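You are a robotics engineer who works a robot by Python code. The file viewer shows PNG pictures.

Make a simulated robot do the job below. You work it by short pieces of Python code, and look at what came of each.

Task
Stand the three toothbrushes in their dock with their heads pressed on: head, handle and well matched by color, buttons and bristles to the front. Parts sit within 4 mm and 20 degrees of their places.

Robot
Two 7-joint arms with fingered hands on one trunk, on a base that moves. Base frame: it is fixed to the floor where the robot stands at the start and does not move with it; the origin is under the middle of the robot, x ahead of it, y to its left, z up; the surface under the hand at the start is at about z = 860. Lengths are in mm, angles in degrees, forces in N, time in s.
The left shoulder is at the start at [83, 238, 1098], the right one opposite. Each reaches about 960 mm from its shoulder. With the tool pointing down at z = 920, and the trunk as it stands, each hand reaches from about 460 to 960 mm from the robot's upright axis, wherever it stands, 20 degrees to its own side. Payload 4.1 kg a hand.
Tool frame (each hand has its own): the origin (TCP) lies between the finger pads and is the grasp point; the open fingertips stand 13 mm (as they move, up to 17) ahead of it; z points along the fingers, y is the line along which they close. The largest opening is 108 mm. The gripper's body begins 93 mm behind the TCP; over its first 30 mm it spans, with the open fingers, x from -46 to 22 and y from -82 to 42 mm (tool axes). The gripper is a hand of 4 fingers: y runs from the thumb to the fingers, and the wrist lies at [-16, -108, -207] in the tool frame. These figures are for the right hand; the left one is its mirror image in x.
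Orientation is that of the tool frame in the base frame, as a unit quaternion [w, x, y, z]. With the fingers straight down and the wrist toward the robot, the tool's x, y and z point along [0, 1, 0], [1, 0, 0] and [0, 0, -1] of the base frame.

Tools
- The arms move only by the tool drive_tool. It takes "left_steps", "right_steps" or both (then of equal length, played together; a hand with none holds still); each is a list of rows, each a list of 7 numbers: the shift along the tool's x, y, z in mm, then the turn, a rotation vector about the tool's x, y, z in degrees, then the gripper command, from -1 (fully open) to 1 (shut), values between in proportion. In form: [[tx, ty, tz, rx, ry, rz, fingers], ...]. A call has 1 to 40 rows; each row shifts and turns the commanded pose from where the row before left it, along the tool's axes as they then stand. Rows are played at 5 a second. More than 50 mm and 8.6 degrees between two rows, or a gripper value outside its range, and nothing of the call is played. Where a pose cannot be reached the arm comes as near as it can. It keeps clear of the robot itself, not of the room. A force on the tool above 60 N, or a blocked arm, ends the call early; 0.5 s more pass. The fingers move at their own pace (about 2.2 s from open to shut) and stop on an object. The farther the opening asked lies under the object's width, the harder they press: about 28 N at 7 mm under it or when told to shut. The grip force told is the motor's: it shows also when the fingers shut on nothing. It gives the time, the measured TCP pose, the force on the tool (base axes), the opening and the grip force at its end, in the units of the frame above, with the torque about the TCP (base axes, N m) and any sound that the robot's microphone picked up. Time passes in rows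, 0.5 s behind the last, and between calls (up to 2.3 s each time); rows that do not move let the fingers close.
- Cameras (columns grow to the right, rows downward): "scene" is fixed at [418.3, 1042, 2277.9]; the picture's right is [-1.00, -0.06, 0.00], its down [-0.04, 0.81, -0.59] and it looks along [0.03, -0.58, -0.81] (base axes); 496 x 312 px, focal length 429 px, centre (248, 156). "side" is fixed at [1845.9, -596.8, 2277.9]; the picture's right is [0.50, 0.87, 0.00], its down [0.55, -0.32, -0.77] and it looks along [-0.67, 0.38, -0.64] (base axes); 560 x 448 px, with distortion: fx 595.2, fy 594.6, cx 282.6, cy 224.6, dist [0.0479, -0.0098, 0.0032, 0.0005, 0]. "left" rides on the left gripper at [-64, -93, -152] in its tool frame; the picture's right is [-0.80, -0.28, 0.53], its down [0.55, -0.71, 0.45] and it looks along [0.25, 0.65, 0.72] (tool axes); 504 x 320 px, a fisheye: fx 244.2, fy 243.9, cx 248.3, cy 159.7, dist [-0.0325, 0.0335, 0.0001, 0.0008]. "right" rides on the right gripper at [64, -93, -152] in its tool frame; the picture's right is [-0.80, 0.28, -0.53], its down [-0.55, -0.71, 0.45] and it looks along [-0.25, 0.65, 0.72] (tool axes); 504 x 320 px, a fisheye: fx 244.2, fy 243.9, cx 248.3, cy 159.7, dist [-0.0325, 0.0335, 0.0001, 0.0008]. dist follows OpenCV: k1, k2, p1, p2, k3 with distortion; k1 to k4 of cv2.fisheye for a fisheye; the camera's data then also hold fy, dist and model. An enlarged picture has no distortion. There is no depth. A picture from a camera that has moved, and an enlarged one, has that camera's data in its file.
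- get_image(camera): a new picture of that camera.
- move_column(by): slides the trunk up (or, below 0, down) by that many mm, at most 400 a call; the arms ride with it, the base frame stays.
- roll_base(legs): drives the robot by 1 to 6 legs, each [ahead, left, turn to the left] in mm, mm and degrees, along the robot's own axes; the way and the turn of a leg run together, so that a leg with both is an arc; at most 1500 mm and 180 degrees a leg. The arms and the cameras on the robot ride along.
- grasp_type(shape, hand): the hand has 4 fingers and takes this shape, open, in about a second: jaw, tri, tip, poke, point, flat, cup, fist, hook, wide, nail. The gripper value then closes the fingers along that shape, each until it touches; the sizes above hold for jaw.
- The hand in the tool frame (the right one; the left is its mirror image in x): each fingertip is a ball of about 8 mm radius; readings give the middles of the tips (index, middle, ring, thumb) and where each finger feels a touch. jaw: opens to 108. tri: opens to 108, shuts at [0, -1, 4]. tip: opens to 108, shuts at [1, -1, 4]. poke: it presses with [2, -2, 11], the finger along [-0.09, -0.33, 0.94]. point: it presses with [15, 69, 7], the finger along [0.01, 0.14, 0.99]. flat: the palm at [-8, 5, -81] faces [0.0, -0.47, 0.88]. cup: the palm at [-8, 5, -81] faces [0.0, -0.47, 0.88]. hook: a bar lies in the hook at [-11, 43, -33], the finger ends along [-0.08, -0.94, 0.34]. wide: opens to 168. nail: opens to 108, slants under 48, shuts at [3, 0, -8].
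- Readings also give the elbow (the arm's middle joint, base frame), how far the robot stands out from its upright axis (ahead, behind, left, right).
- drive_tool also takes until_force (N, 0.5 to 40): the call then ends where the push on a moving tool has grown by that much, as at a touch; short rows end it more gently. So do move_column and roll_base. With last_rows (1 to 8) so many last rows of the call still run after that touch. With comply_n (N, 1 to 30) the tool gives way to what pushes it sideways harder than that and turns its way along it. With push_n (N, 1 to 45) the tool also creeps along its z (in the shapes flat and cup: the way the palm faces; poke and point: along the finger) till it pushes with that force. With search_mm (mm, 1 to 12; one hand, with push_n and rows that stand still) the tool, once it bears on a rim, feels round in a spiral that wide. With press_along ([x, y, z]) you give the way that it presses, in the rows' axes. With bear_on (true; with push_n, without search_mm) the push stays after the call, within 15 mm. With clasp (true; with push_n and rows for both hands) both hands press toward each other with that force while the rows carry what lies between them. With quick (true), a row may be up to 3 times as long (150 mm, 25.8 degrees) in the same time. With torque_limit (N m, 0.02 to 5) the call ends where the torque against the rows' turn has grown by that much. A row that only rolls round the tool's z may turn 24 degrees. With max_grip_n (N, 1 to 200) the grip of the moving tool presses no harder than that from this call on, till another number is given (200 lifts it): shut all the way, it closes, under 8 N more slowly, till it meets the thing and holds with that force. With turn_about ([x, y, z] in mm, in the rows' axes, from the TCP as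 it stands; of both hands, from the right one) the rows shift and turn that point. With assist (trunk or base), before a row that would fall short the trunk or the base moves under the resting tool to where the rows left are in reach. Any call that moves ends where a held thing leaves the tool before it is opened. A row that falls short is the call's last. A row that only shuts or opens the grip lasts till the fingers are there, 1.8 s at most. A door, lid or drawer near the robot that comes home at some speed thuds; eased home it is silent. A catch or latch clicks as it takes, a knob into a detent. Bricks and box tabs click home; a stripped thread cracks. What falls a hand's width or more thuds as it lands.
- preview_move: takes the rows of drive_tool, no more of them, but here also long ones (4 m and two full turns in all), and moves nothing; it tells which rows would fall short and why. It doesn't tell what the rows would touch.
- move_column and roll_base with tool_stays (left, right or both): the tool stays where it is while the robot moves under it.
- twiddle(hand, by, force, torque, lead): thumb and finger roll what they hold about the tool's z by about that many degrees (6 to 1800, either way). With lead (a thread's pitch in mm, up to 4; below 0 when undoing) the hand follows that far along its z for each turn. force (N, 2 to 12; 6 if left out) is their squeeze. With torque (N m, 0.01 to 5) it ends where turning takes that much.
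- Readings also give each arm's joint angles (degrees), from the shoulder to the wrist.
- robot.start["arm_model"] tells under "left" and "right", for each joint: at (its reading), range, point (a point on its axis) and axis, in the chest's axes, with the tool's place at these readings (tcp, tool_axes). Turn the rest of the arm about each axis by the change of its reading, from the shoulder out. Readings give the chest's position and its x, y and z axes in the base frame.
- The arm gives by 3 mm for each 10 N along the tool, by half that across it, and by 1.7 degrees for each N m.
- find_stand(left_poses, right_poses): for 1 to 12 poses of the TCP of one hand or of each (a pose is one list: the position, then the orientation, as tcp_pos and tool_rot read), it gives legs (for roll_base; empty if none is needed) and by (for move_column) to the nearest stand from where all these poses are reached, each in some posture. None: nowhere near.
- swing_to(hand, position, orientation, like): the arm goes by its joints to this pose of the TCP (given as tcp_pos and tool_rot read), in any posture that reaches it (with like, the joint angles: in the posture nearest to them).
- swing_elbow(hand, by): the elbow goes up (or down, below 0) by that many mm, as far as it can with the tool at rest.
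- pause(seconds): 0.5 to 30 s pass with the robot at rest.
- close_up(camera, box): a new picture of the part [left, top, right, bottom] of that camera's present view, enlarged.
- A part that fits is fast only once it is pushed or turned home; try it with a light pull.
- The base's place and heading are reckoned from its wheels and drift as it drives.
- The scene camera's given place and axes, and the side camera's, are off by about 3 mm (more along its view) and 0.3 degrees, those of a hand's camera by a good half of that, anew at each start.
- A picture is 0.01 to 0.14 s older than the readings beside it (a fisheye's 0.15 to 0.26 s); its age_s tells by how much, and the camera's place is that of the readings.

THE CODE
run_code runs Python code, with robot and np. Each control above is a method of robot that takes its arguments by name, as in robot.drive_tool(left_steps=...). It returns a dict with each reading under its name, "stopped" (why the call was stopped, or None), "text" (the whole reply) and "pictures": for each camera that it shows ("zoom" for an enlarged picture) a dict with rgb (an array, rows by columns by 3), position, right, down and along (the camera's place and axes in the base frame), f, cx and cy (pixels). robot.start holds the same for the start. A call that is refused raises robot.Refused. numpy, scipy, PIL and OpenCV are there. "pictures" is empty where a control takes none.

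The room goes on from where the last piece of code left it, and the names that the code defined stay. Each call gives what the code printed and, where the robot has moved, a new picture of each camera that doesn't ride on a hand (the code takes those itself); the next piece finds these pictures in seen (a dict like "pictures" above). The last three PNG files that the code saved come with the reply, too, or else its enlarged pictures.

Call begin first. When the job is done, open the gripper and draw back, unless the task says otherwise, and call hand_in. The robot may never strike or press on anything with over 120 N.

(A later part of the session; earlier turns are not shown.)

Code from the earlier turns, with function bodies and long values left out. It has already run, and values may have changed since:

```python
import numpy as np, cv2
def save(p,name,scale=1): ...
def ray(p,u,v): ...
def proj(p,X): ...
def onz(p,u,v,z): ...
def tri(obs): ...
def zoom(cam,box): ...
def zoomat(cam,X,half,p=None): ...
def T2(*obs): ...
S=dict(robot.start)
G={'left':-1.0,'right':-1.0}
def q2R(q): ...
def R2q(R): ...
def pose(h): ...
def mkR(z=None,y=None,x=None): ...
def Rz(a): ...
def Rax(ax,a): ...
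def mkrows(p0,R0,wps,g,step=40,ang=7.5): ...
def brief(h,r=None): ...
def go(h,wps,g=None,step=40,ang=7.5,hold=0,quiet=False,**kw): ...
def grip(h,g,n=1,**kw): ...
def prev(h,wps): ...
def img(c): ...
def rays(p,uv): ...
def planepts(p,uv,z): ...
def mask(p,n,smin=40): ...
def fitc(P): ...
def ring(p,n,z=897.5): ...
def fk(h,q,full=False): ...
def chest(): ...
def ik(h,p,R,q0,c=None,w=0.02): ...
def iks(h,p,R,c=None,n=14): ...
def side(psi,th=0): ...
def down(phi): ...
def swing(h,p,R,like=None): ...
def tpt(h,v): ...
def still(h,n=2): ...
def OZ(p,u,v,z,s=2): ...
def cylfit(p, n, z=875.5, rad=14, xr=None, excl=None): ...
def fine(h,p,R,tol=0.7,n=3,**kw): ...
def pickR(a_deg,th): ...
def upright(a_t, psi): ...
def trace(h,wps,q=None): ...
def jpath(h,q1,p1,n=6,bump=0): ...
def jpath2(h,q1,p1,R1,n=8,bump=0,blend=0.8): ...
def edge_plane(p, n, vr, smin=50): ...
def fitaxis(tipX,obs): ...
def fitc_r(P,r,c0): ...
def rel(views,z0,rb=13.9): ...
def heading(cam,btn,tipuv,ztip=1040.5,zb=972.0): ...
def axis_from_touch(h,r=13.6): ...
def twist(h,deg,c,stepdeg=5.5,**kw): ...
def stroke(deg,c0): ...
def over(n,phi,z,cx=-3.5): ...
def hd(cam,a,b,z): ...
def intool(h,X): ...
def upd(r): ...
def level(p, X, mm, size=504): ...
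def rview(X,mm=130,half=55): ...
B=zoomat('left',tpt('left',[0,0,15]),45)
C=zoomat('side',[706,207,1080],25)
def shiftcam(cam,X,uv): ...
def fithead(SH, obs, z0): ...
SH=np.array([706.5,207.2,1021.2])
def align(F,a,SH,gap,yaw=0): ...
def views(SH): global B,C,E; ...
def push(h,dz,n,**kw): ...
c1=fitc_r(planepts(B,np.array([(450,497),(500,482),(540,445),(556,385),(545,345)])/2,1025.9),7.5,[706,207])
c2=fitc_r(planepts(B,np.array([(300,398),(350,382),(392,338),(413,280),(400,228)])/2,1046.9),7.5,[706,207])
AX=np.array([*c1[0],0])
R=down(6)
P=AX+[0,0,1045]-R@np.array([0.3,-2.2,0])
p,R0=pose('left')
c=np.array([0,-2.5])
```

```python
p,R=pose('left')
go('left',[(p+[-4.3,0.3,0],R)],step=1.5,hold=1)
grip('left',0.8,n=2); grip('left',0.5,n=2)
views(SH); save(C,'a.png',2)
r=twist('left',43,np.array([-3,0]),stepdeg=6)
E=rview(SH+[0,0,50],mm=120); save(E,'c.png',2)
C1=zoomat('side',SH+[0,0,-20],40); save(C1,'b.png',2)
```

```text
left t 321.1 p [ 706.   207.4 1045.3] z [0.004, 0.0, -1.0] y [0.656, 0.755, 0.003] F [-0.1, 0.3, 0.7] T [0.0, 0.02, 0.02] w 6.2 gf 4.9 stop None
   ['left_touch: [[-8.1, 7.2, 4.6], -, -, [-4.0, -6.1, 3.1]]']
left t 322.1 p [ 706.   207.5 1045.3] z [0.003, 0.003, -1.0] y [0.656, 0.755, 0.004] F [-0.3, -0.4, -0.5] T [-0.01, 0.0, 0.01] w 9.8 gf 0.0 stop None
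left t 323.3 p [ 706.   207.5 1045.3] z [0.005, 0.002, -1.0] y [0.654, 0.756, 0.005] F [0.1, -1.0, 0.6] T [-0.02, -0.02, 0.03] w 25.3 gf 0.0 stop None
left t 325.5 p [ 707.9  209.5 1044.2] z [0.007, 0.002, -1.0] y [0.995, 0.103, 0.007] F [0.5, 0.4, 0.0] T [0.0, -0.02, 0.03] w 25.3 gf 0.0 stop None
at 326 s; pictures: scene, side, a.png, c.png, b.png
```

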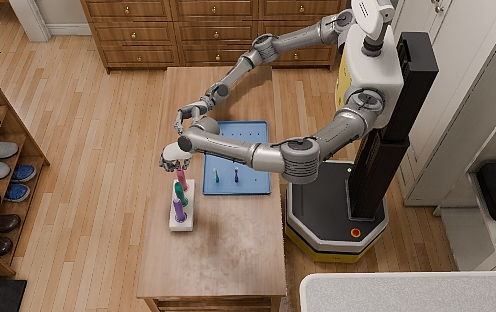

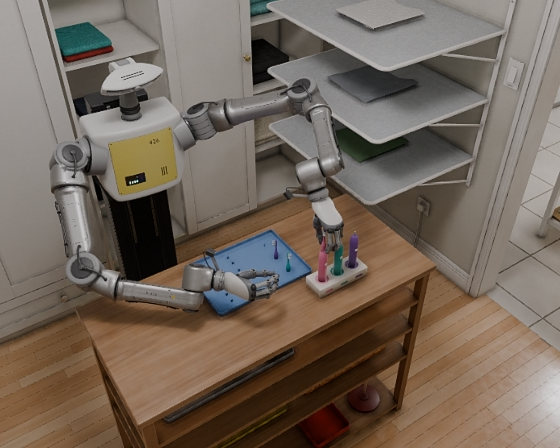

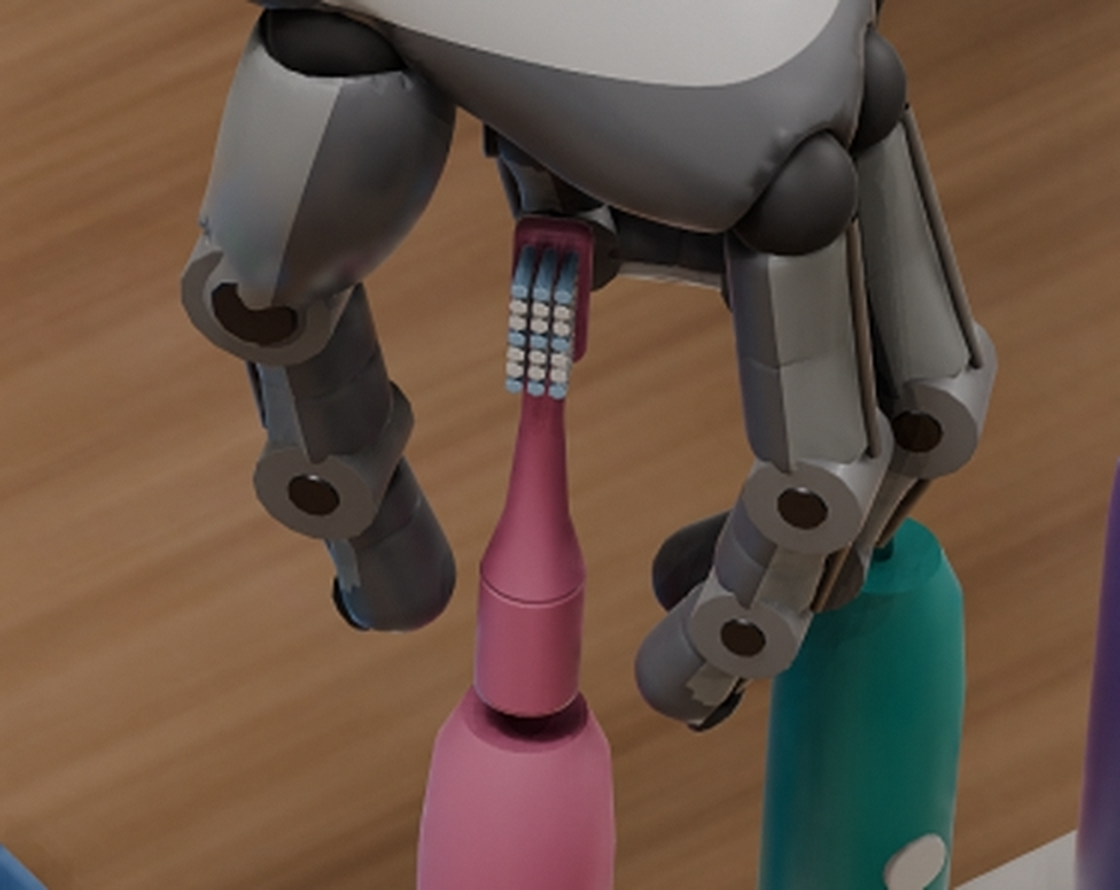

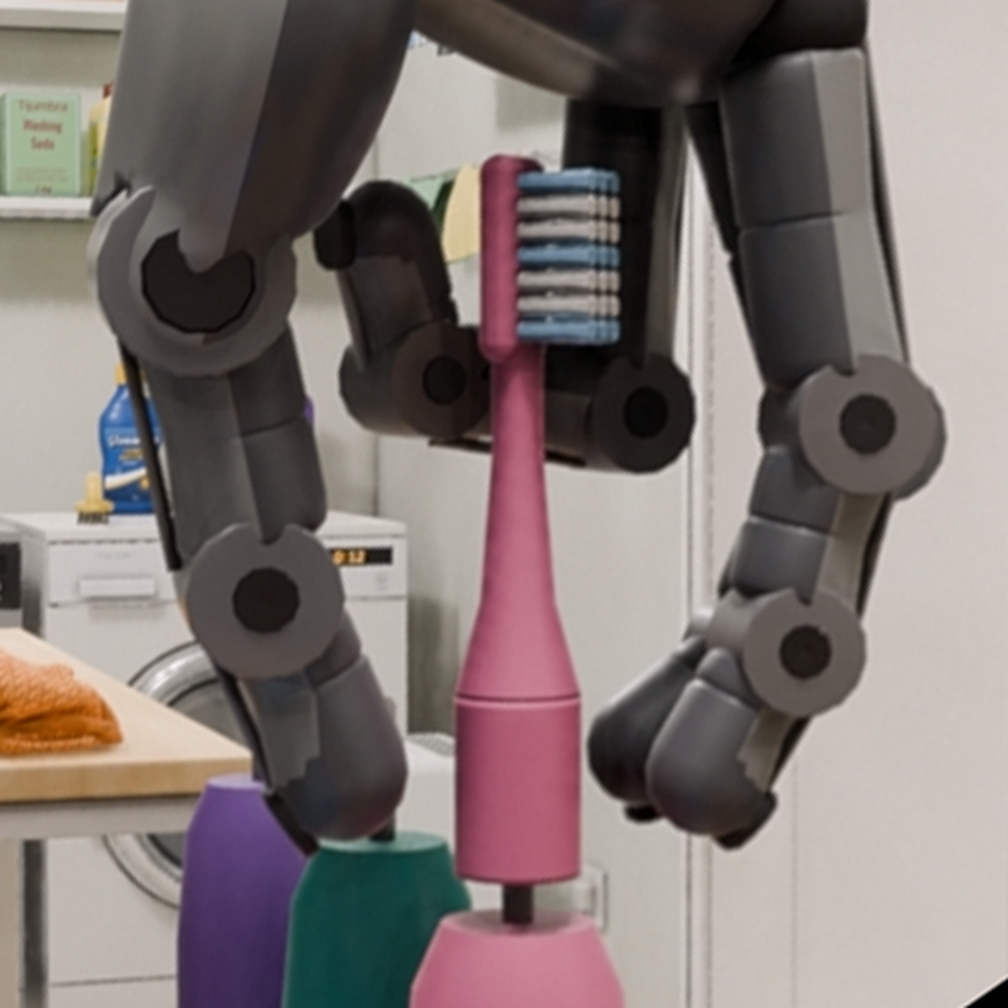

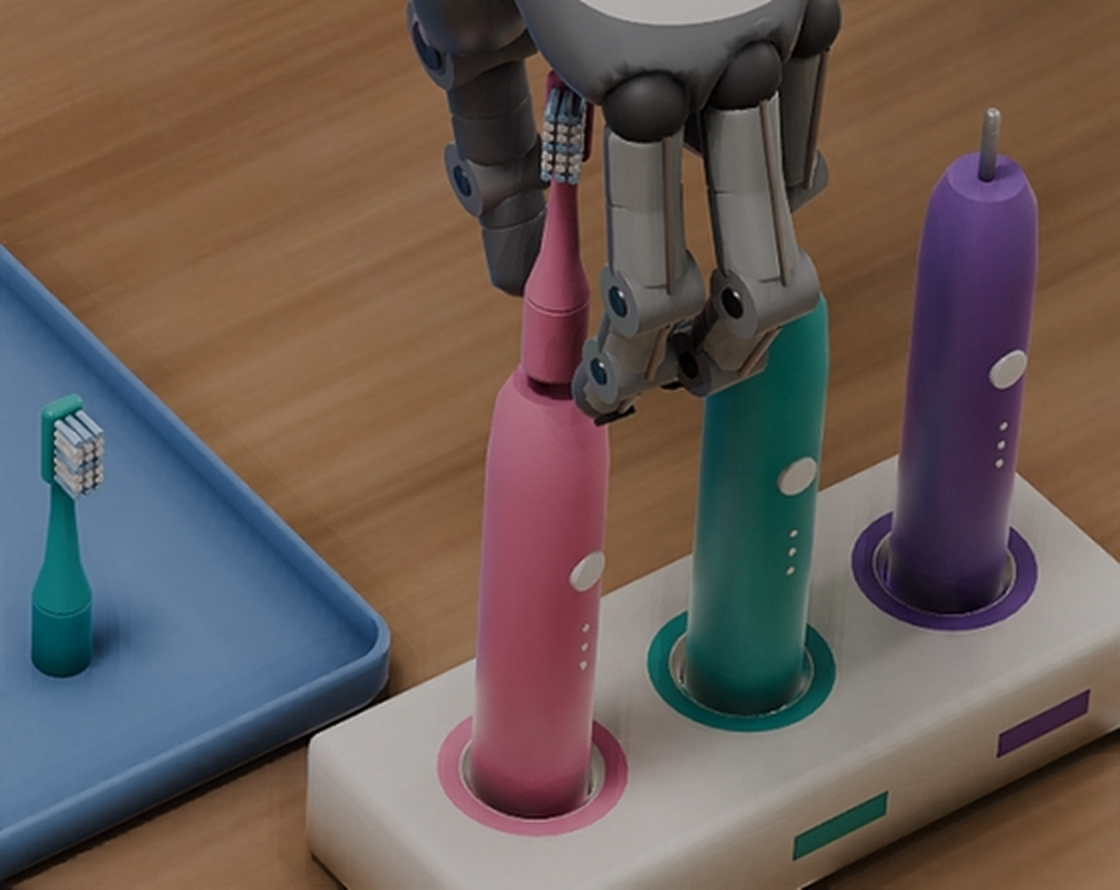

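```python
print(hd(C,(545,250),(540,292),1104), heading(C1,(587,571),(549,385),1021.2))
grip('left',0.66,n=2)
grip('left',0.93,n=1,max_grip_n=5); still('left',2); brief('left'); print(S['left_fingertips'],S.get('left_touch'))
T=[t for t in S.get('left_touch',[]) if t is not None]
c=np.array([-4.5,0.8]) if len(T)<3 else np.array([-1,-2.0])
E=rview(SH+[0,0,50],mm=120); save(E,'a.png',2)
r=twist('left',-42,c,stepdeg=4,torque_limit=0.1); print(S.get('left_touch'))
E=rview(SH+[0,0,50],mm=120); save(E,'c.png',2)
C=zoomat('side',SH+[0,0,50],25); save(C,'b.png',2)
```

```text
(-37.3, 9.0) (15.1, np.float64(973.2))
left t 326.8 p [ 707.9  209.7 1044.2] z [0.007, 0.002, -1.0] y [0.994, 0.105, 0.007] F [0.1, 0.7, 0.6] T [-0.02, 0.01, 0.0] w 17.8 gf 0.1 stop None
left t 327.9 p [ 707.9  209.7 1044. ] z [0.007, 0.002, -1.0] y [0.994, 0.105, 0.007] F [-0.4, -0.8, -0.4] T [-0.02, 0.0, 0.03] w 8.3 gf 5.0 stop None
left t 328.5 p [ 707.9  209.7 1044. ] z [0.007, 0.002, -1.0] y [0.994, 0.105, 0.007] F [0.4, 0.1, 0.0] T [-0.02, -0.02, 0.03] w 9.0 gf 4.9 stop None
[[-9.6, 12.0, 4.9], [10.8, 8.7, 3.2], [26.8, -5.8, -67.9], [0.0, -11.9, 2.7]] [[-7.0, 7.3, 4.9], None, None, [-3.3, -5.8, 3.0]]
left t 331.2 p [ 704.5  206.8 1045.2] z [0.006, -0.002, -1.0] y [0.667, 0.745, 0.002] F [0.0, -0.4, -0.1] T [0.0, 0.03, 0.02] w 8.9 gf 4.9 stop None
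[[-7.1, 6.2, 3.9], None, None, [-2.7, -5.3, 3.4]]
at 331 s; pictures: scene, side, a.png, c.png, b.png
```

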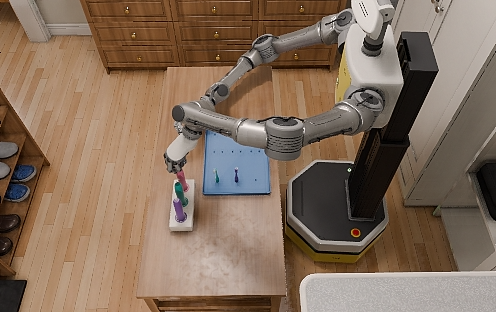

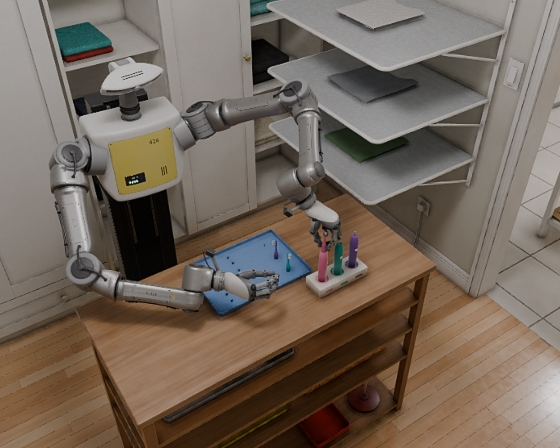

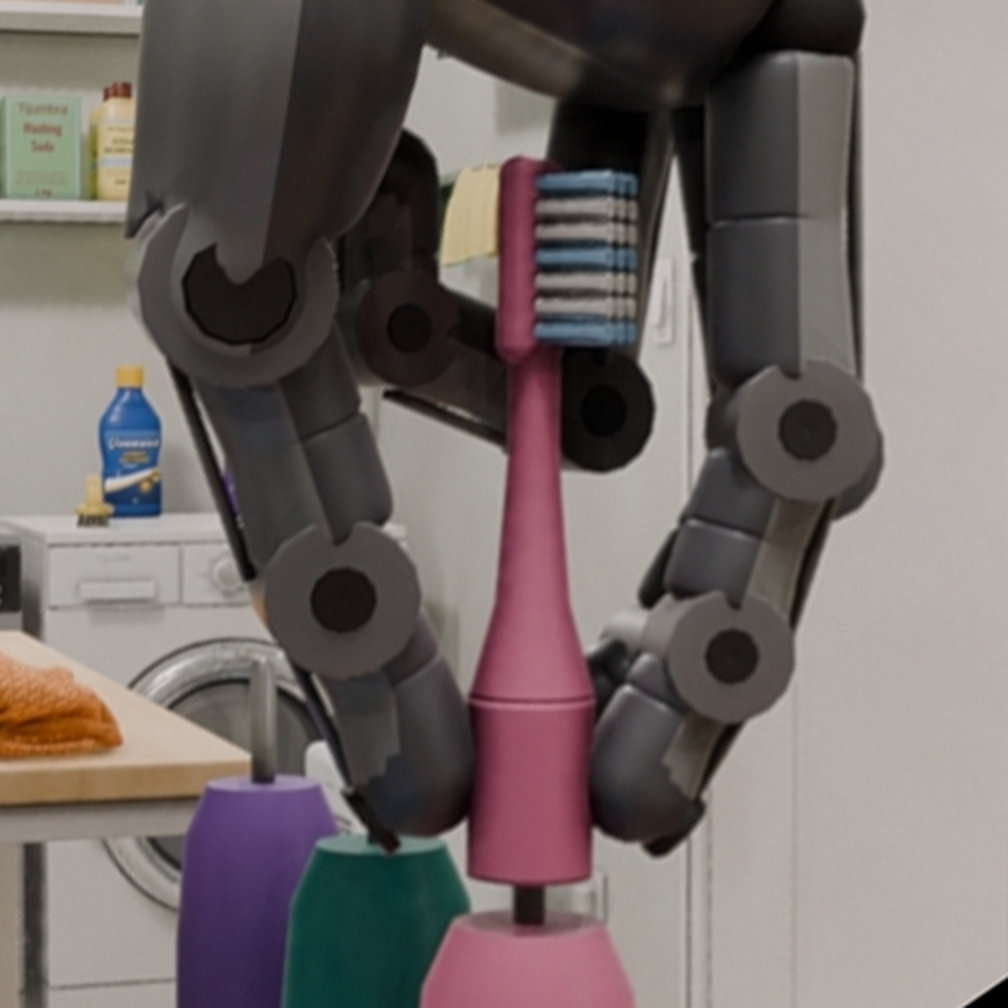

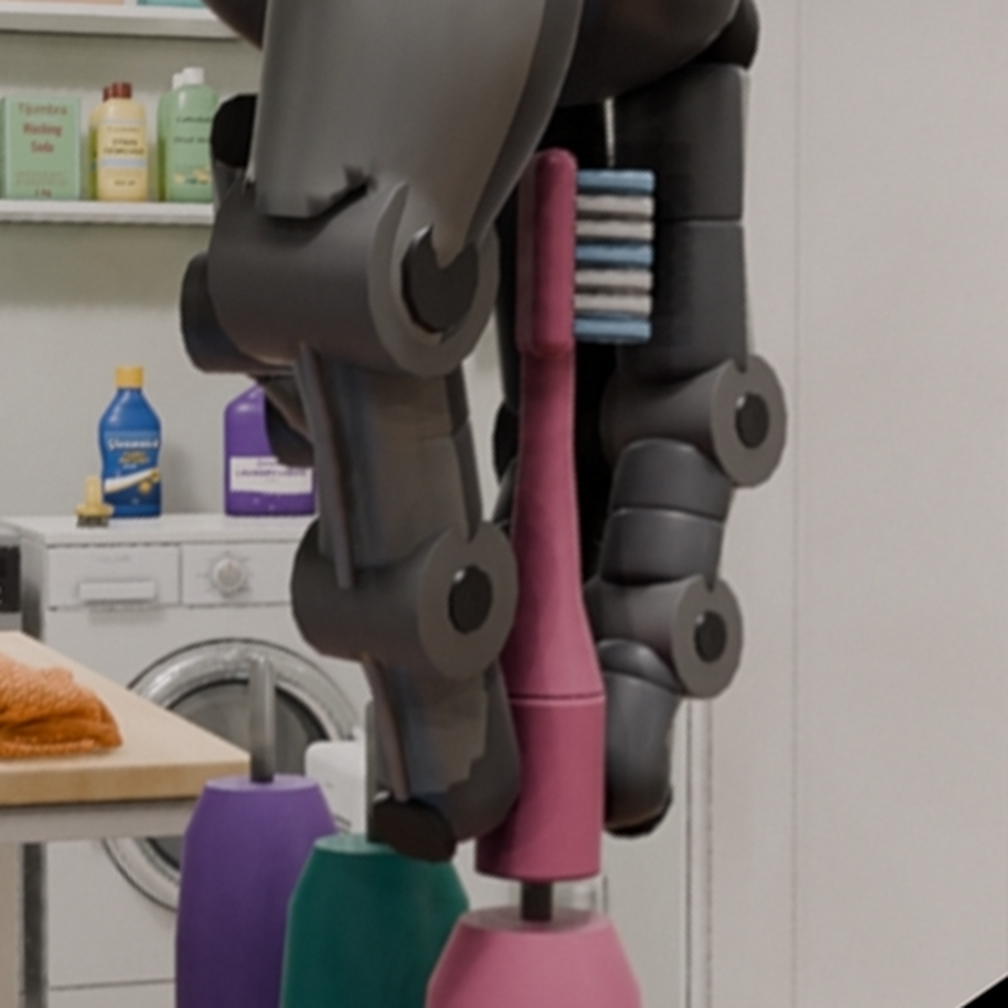

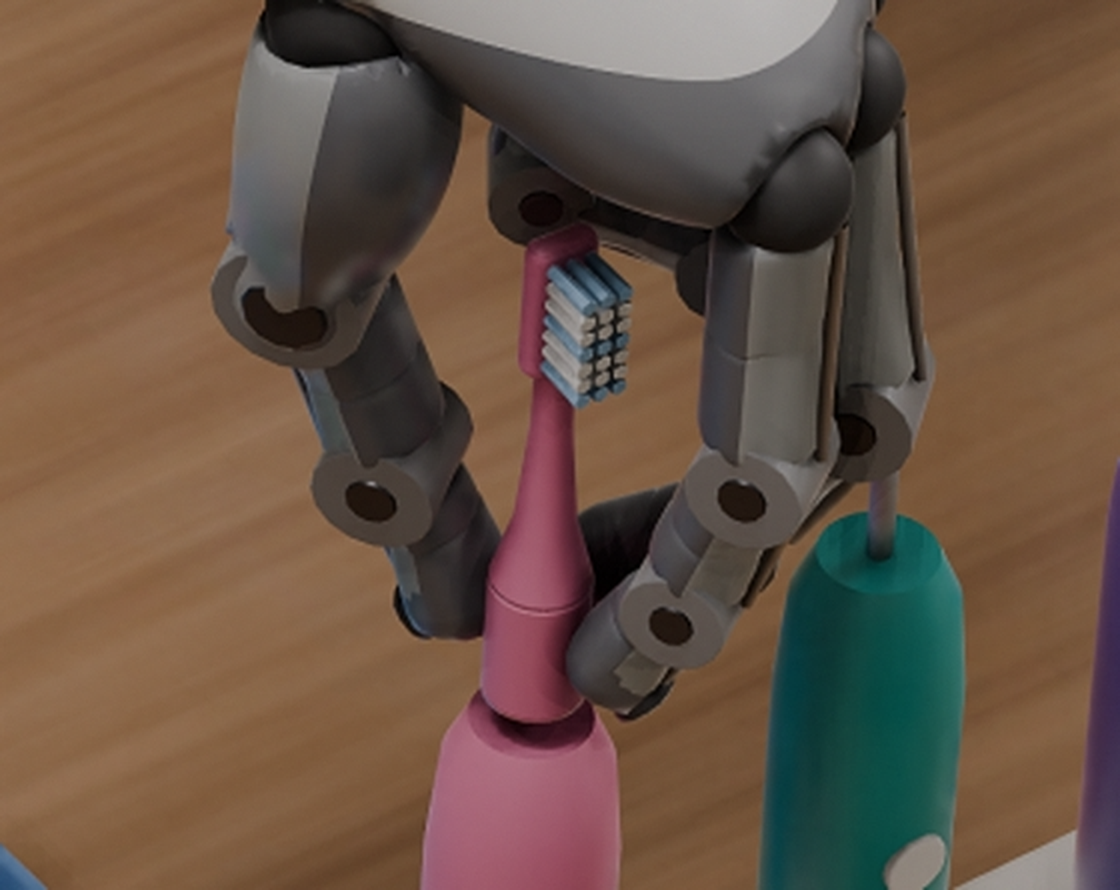

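```python
r=twist('left',-3,c,stepdeg=3)
p,R=pose('left')
go('left',[(p+[-1.5,0,0],R)],step=1.5,hold=1)
grip('left',0.78,n=2); grip('left',0.1,n=2)
p,R=pose('left')
go('left',[(p+[0,0,105],R)],step=12,hold=1)
E=rview(SH+[0,0,50],mm=120); save(E,'c.png',2)
C=zoomat('side',SH+[0,0,-25],42); save(C,'b.png',2)
B=zoomat('left',SH+[0,0,60],50); save(B,'a.png',2)
```

```text
left t 331.9 p [ 704.2  207.  1046.2] z [0.003, 0.003, -1.0] y [0.629, 0.777, 0.004] F [-0.1, 0.0, -0.2] T [0.02, 0.01, -0.01] w 8.9 gf 5.0 stop None
left t 332.7 p [ 704.1  206.8 1043.9] z [0.003, 0.001, -1.0] y [0.631, 0.775, 0.003] F [0.1, 0.0, 0.3] T [0.02, -0.03, -0.02] w 8.9 gf 5.2 stop None
   ['left_touch: [[-8.0, 7.1, 4.4], -, -, [-3.0, -6.2, 3.1]]']
left t 333.5 p [ 704.1  206.7 1044.3] z [0.003, 0.001, -1.0] y [0.631, 0.775, 0.003] F [-1.0, 0.4, 0.6] T [0.01, 0.02, 0.03] w 10.6 gf 0.0 stop None
left t 334.9 p [ 704.   206.7 1044.3] z [0.003, 0.001, -1.0] y [0.631, 0.775, 0.003] F [-0.2, -0.6, -0.1] T [0.02, -0.01, 0.0] w 47.5 gf 0.0 stop None
left t 337.4 p [ 703.9  207.8 1149.8] z [0.006, 0.004, -1.0] y [0.629, 0.777, 0.007] F [-0.3, 0.4, -0.4] T [-0.02, 0.02, 0.02] w 47.5 gf 0.1 stop None
at 337 s; pictures: scene, side, c.png, b.png, a.png
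```

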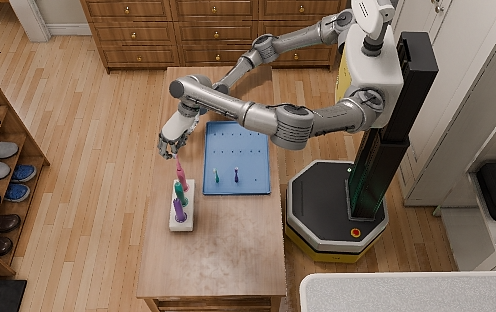

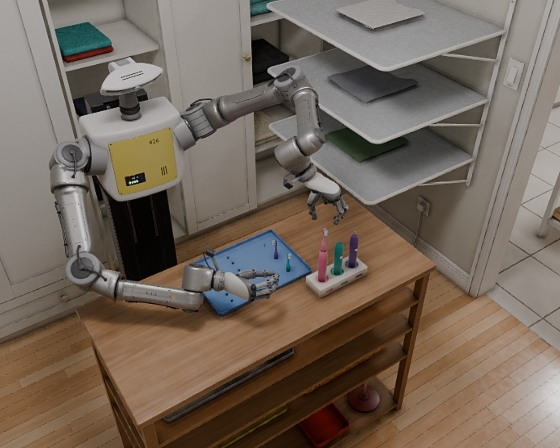

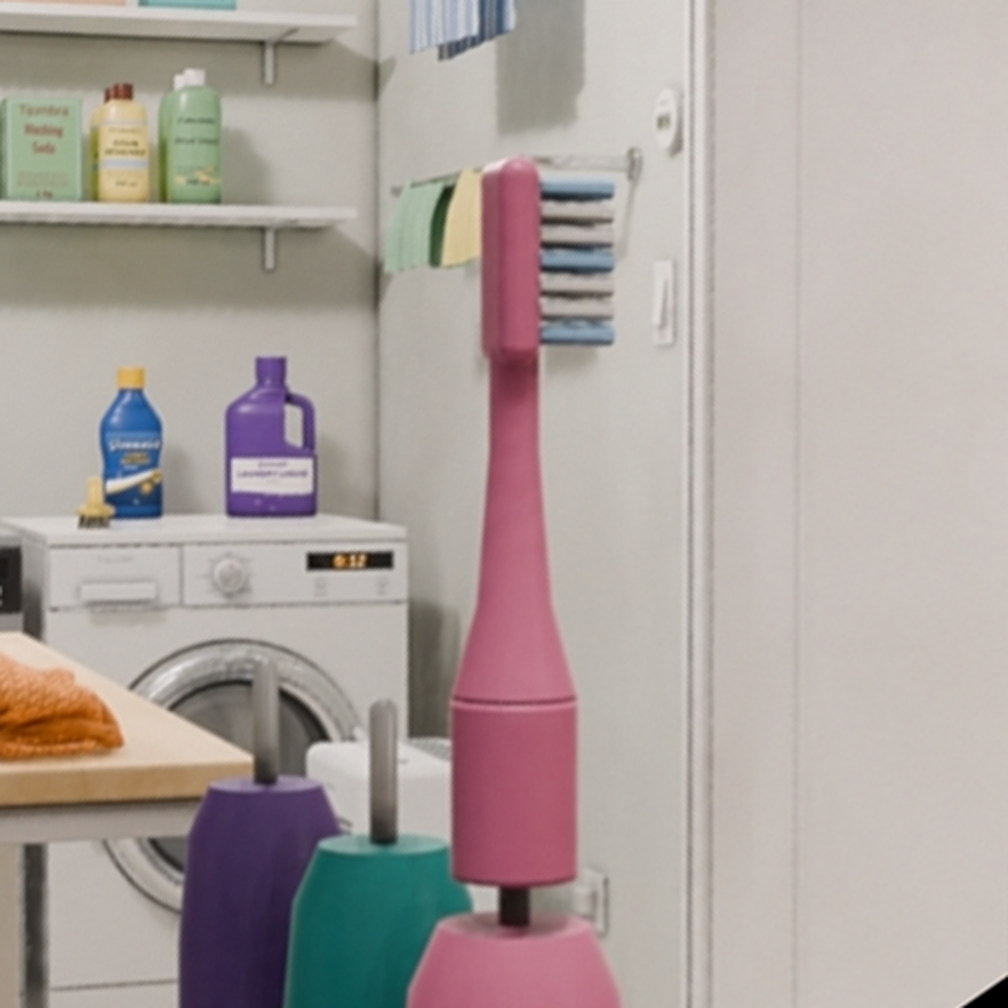

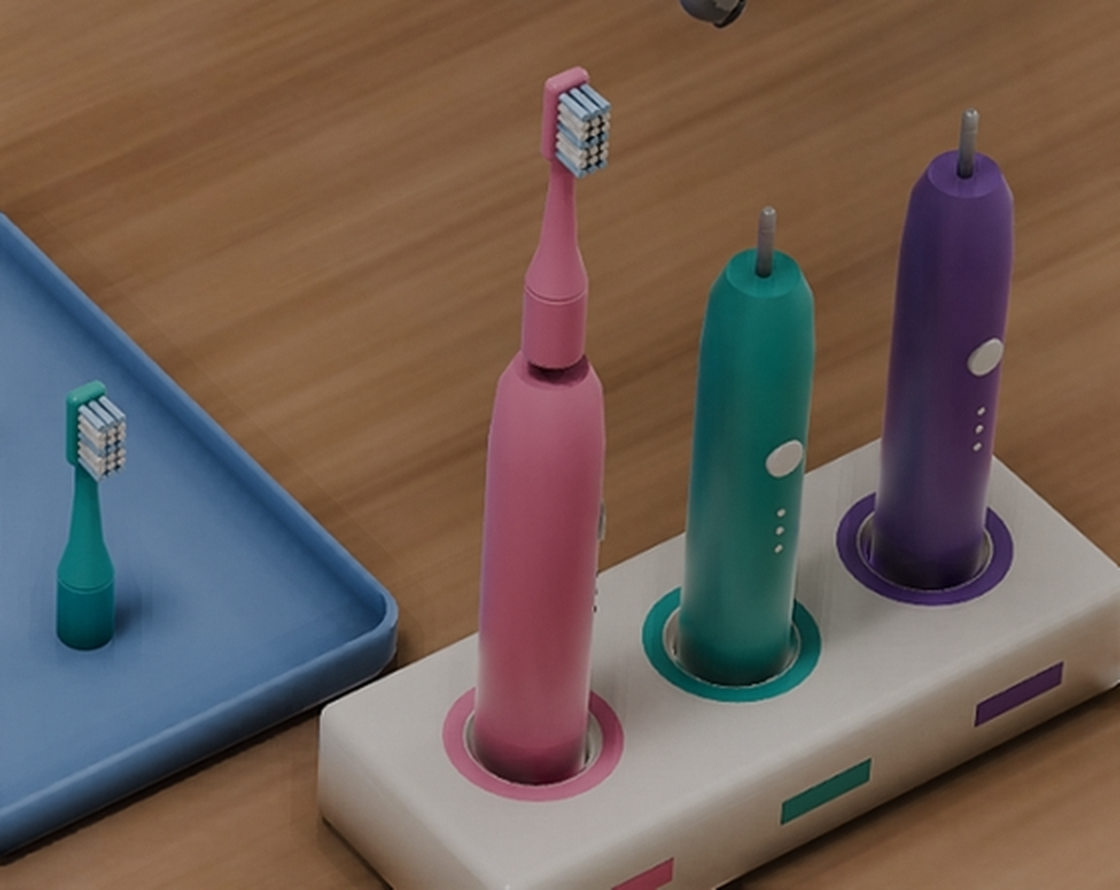

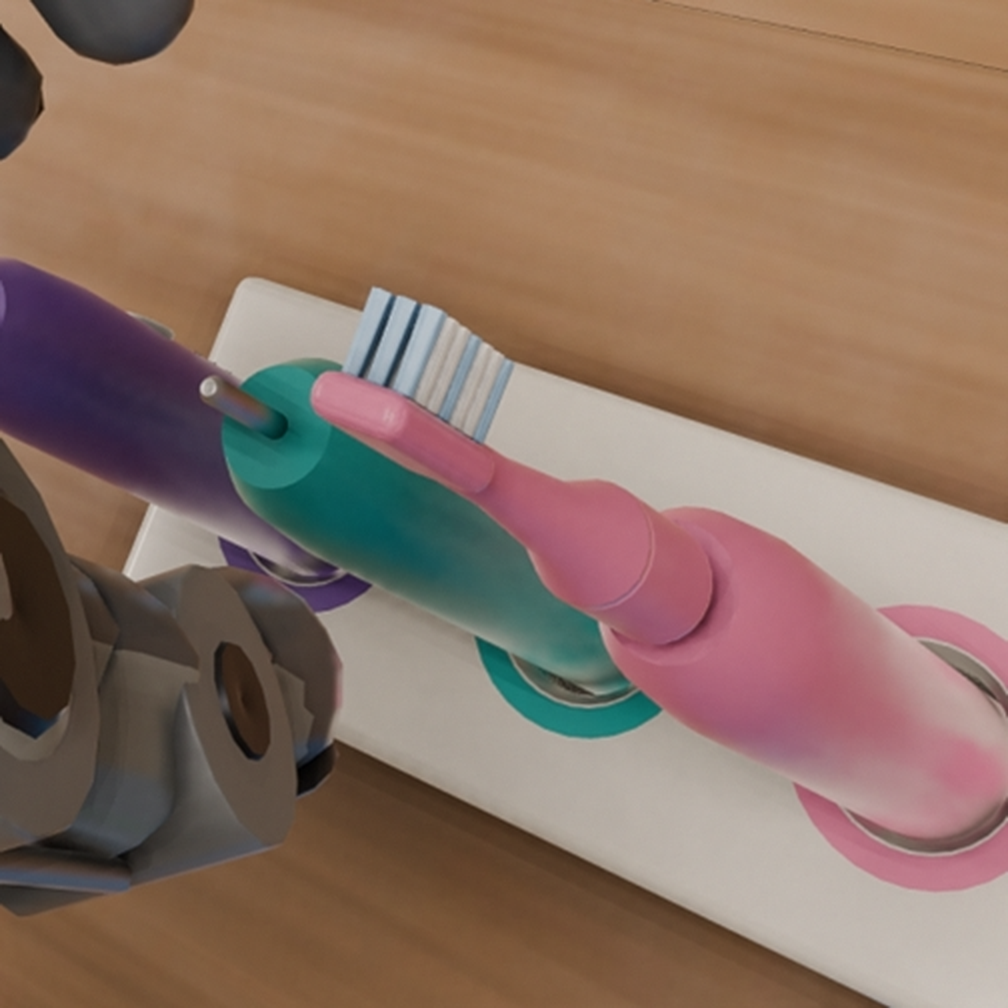

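```python
print('head',hd(B,(375,381),(403,298),1108),'top',OZ(B,360,405,1110))
c=np.array([-4.8,0.7]); AX=np.array([707.3,205.3,0])
R=down(51); P=AX+[0,0,1044.5]-R@np.array([*c,0]); print(P)
p,R0=pose('left')
r=go('left',[(P+[0,0,95],R),(P+[0,0,30],R)],step=8,until_force=2,hold=1)
r=go('left',[(P,R)],step=5,until_force=2,hold=1)
grip('left',0.66,n=2)
grip('left',0.95,n=1,max_grip_n=7); still('left',2); brief('left'); print(S['left_fingertips'],S.get('left_touch'))
E=rview(SH+[0,0,50],mm=120); save(E,'a.png',2)
T=np.array([t for t in S.get('left_touch',[]) if t is not None])
c=T[:,:2].mean(0) if len(T)==2 else axis_from_touch('left',7.0); print(c)
r=twist('left',53,c,stepdeg=4,torque_limit=0.1); print(S.get('left_touch'),S['left_joint angles'])
E=rview(SH+[0,0,50],mm=120); save(E,'c.png',2)
C=zoomat('side',SH+[0,0,-25],42); save(C,'b.png',2)
```

```text
head (6.3, 8.6) top [ 706.2  205.8 1110. ]
[ 703.1  207.8 1044.5]
left t 340.8 p [ 701.9  205.3 1077. ] z [-0.005, -0.009, -1.0] y [0.629, 0.777, -0.01] F [0.2, 0.1, -0.4] T [-0.02, -0.01, 0.0] w 47.5 gf 0.2 stop None
left t 342.8 p [ 702.7  209.9 1044.3] z [0.0, 0.0, -1.0] y [0.629, 0.777, 0.0] F [0.0, 0.1, -0.8] T [-0.01, 0.02, 0.0] w 47.5 gf 0.2 stop None
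left t 344.5 p [ 702.8  210.  1044.4] z [0.0, 0.0, -1.0] y [0.629, 0.777, 0.0] F [0.3, 0.5, 0.2] T [-0.02, 0.02, 0.01] w 19.6 gf 0.0 stop None
left t 345.9 p [ 702.7  210.  1044.4] z [0.0, 0.0, -1.0] y [0.629, 0.777, 0.0] F [-1.0, 0.2, -0.5] T [0.0, 0.02, 0.0] w 6.5 gf 7.1 stop None
left t 346.8 p [ 702.8  210.  1044.4] z [0.0, 0.0, -1.0] y [0.629, 0.777, 0.0] F [0.2, 0.7, 0.2] T [-0.01, 0.01, 0.01] w 5.9 gf 7.3 stop None
[[-10.5, 13.5, 3.9], [9.8, 7.1, 1.9], [27.5, -4.2, -71.3], [-1.1, -9.8, 2.2]] [[-8.4, 9.5, 4.2], None, None, [-2.9, -4.5, 3.4]]
[-5.7  2.5]
left t 350.1 p [ 707.7  214.2 1043.3] z [-0.001, 0.007, -1.0] y [1.0, -0.031, -0.002] F [-0.8, 0.2, 0.2] T [0.02, -0.01, 0.01] w 4.7 gf 7.0 stop None
[[-8.5, 7.1, 5.4], None, None, [-3.0, -4.4, 2.7]] [97.7, 77.7, -102.5, 84.5, -86.8, 43.9, -152.2]
at 350 s; pictures: scene, side, a.png, c.png, b.png
```

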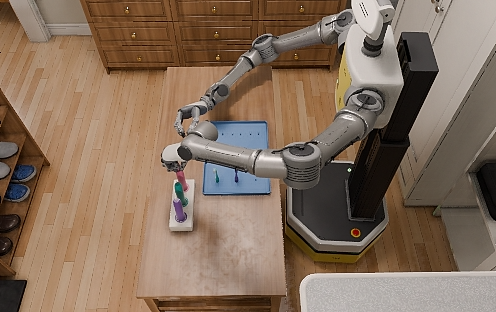

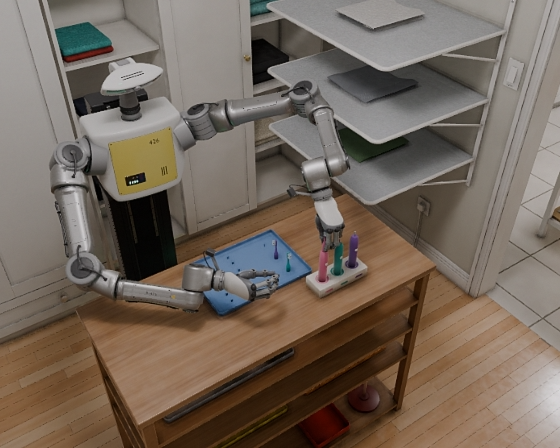

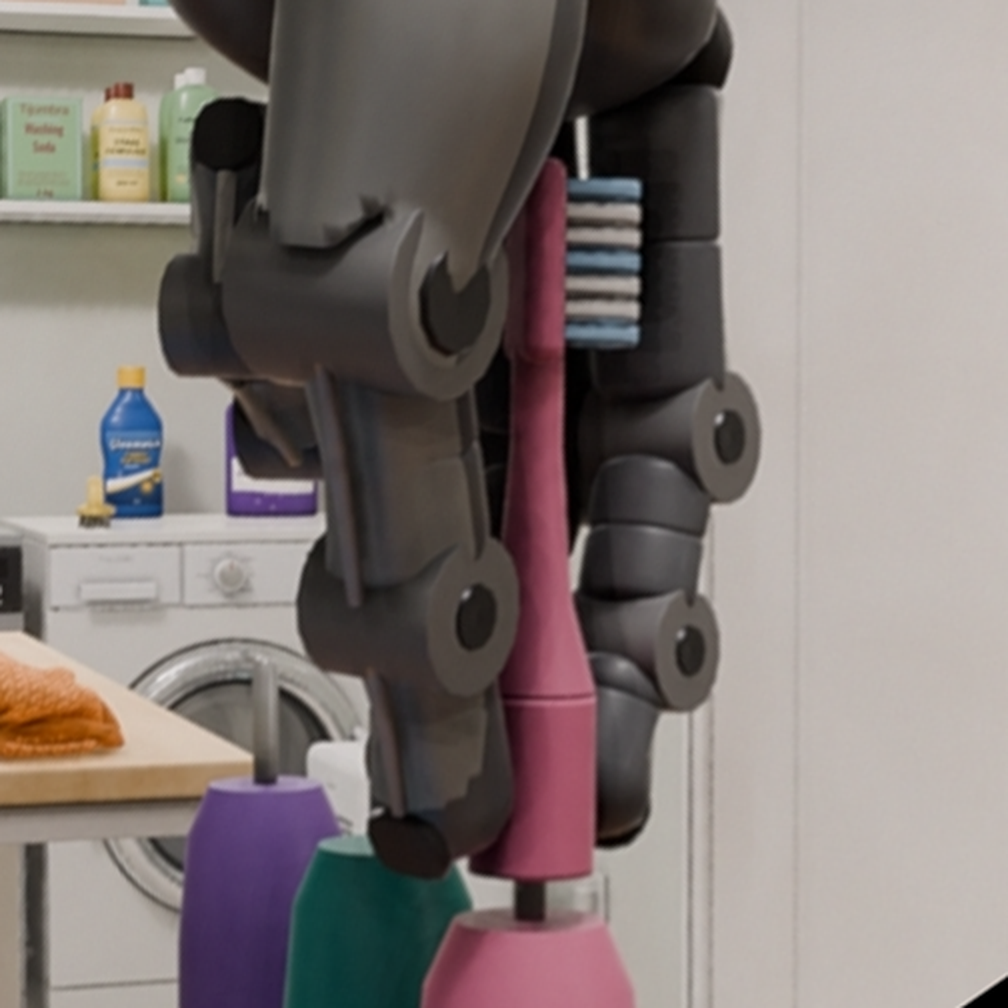

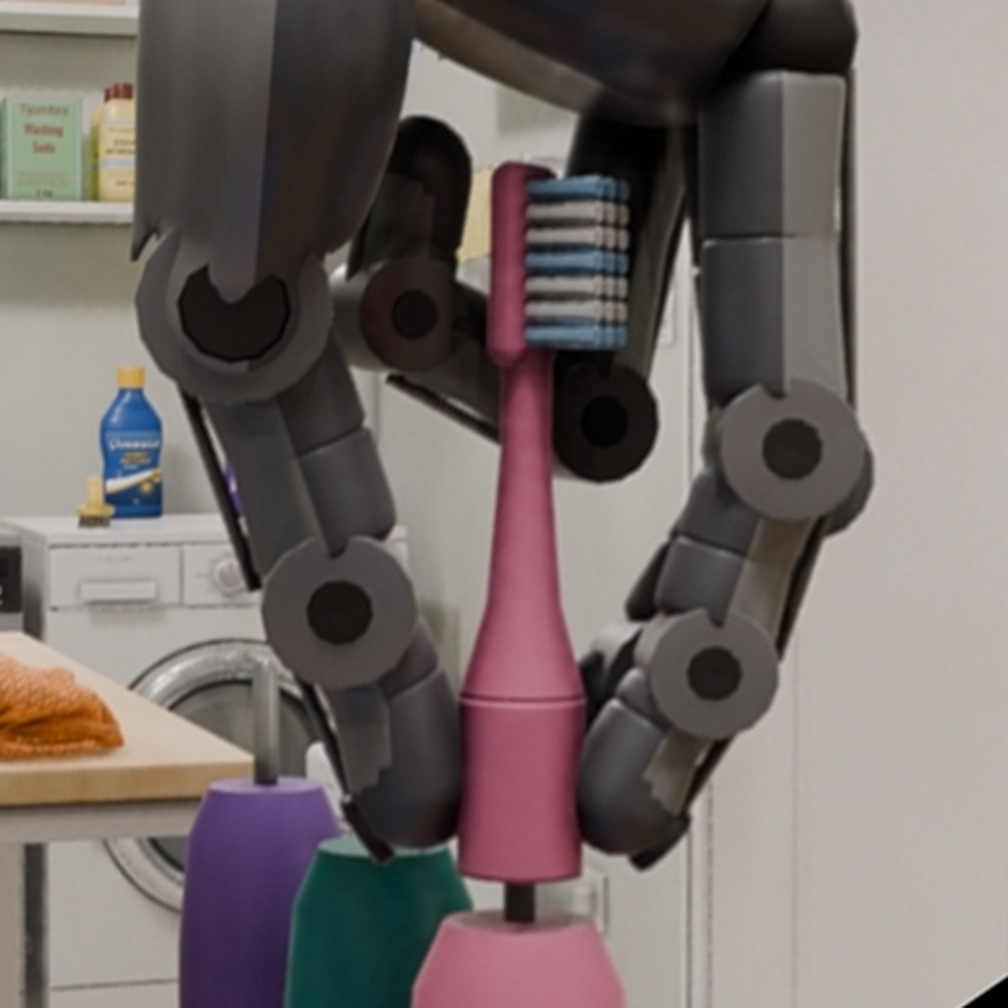

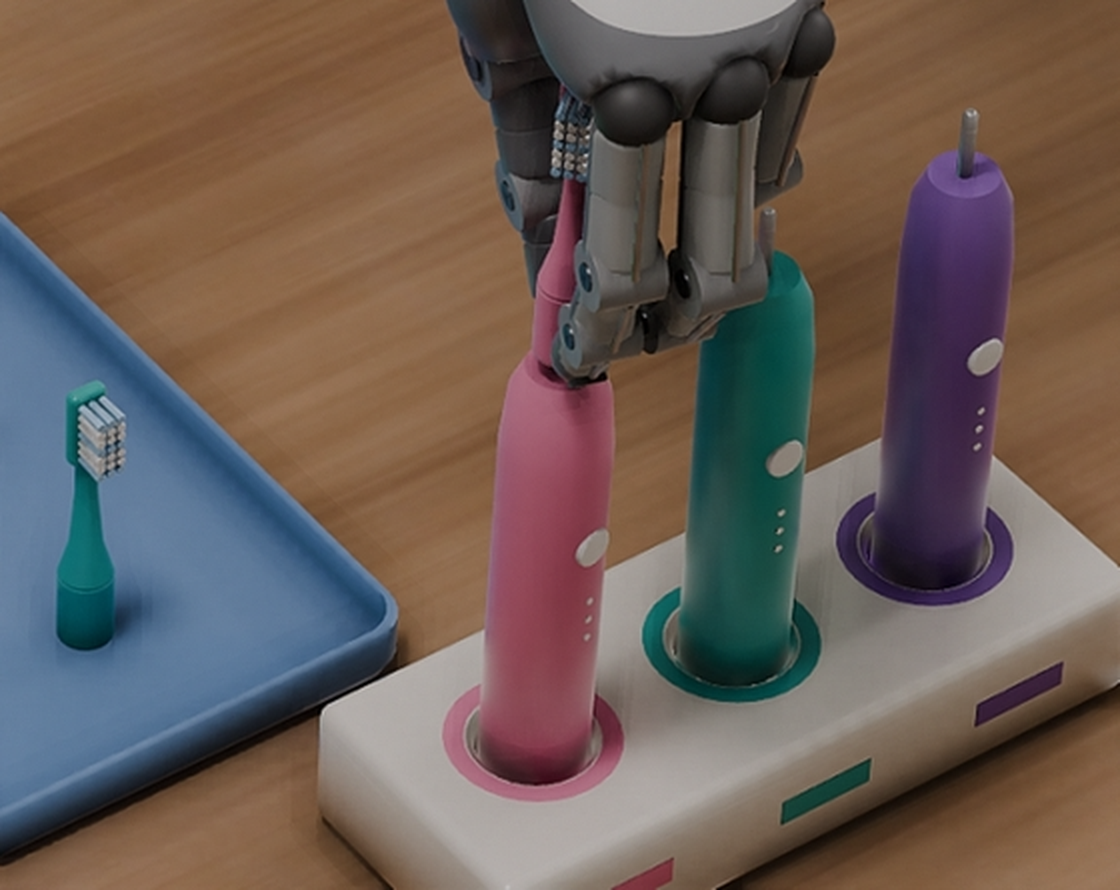

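```python
c=np.array([-5.5,1.5])
def ptwist(deg,c,f,pre=6,stepdeg=3):
    n=int(np.ceil(abs(deg)/stepdeg)); g=G['left']
    r=upd(robot.drive_tool(left_steps=[[0,0,0,0,0,0,g]]*pre+[[0,0,0,0,0,deg/n,g]]*n,turn_about=[float(c[0]),float(c[1]),0.0],push_n=f)); brief('left'); print(S.get('left_touch')); return r
r=ptwist(-24,c,4); print(r['text'][:400])
E=rview(SH+[0,0,50],mm=120); save(E,'c.png',2)
C=zoomat('side',SH+[0,0,-25],42); save(C,'b.png',2)
```

```text
left t 353.4 p [ 704.1  211.3 1041.9] z [0.006, -0.002, -1.0] y [0.929, 0.371, 0.005] F [0.0, -0.5, 3.4] T [0.0, -0.03, -0.01] w 6.0 gf 7.3 stop None
[[-6.2, 8.6, 4.2], None, None, [-3.0, -4.2, 2.3]]
time: 353.4
left_tcp_pos: [704.1, 211.3, 1041.9]
left_tool_rot: [0.003, 0.561, 0.828, 0.001]
left_contact_force: [0.0, -0.5, 3.4]
left_torque: [0.0, -0.03, -0.01]
left_gripper_width: 6.0
left_finger_force: 7.3
left_shape: tri
left_fingertips: [[-9.1, 13.3, 5.0], [10.0, 5.6, 1.6], [27.5, -4.2, -71.3], [-0.8, -11.7, 3.1]]
left_touch: [[-6.2, 8.6, 4.2], -, -, [-3.0, -4.2, 2.3]]
left_joint angles: [10
at 353 s; pictures: scene, side, c.png, b.png
```

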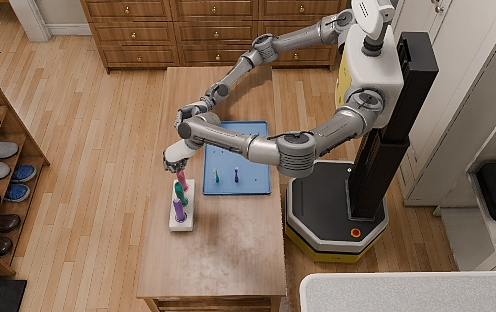

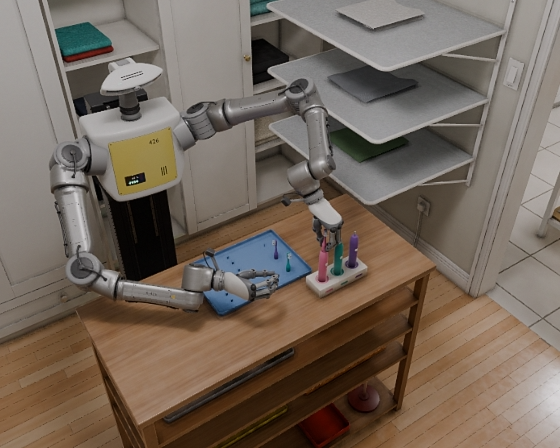

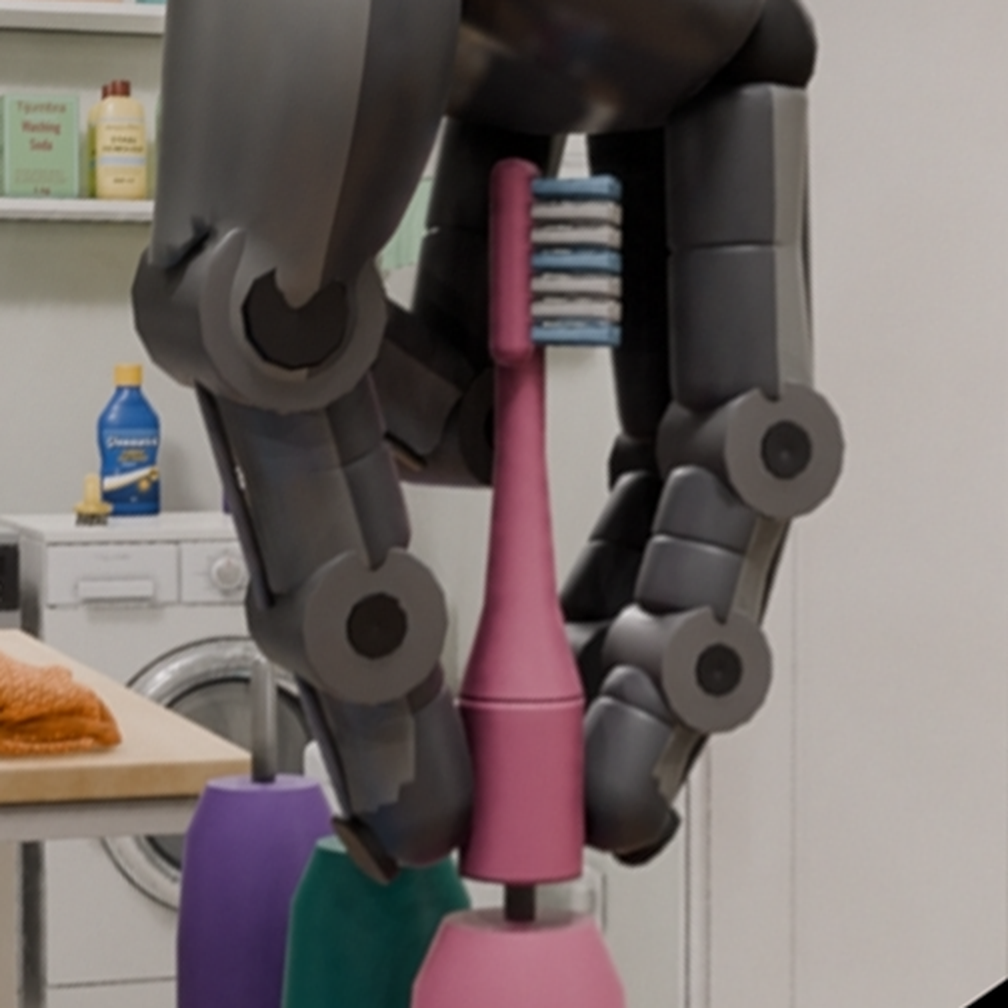

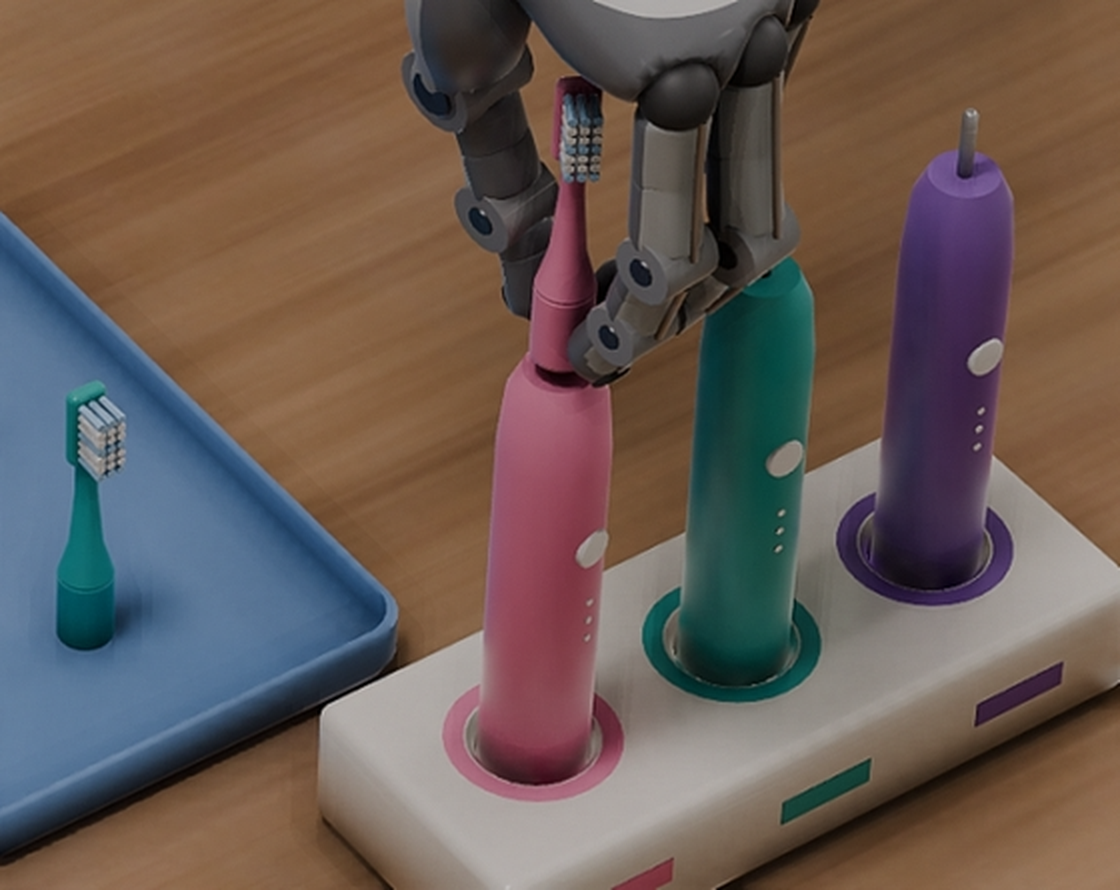

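```python
r=ptwist(-29,c,4,pre=3)
push('left',-1.5,2)
C=zoomat('side',SH+[0,0,-25],42); save(C,'a.png',2)
grip('left',0.8,n=2); grip('left',0.1,n=2)
p,R=pose('left')
go('left',[(p+[0,0,105],R)],step=12,hold=1)
C=zoomat('side',SH+[0,0,-25],42); save(C,'b.png',2)
B=zoomat('left',SH+[0,0,60],50); save(B,'c.png',2)
```

```text
left t 356.5 p [ 705.4  210.3 1040.7] z [0.005, 0.002, -1.0] y [0.628, 0.778, 0.005] F [-0.9, -0.3, 3.6] T [-0.01, -0.02, -0.04] w 5.4 gf 6.8 stop None
[[-7.7, 8.0, 4.3], None, None, [-2.6, -5.1, 5.0]]
left t 357.4 p [ 703.6  209.6 1041.3] z [0.005, 0.007, -1.0] y [0.628, 0.778, 0.008] F [0.4, -0.8, 1.3] T [-0.01, 0.01, 0.0] w 4.9 gf 7.2 stop None
left t 358.7 p [ 704.3  210.9 1040.3] z [0.005, 0.002, -1.0] y [0.628, 0.778, 0.005] F [-0.4, -0.4, 0.1] T [-0.02, 0.03, 0.02] w 10.2 gf 0.0 stop None
left t 360.3 p [ 704.3  210.9 1040.4] z [0.006, 0.004, -1.0] y [0.628, 0.778, 0.007] F [0.3, 0.2, 0.0] T [0.0, 0.0, -0.01] w 46.5 gf 0.0 stop None
left t 362.8 p [ 704.9  210.8 1146.4] z [0.005, 0.002, -1.0] y [0.628, 0.778, 0.005] F [-0.2, -0.3, -0.6] T [-0.01, -0.02, 0.01] w 46.5 gf 0.1 stop None
at 363 s; pictures: scene, side, a.png, b.png, c.png
```

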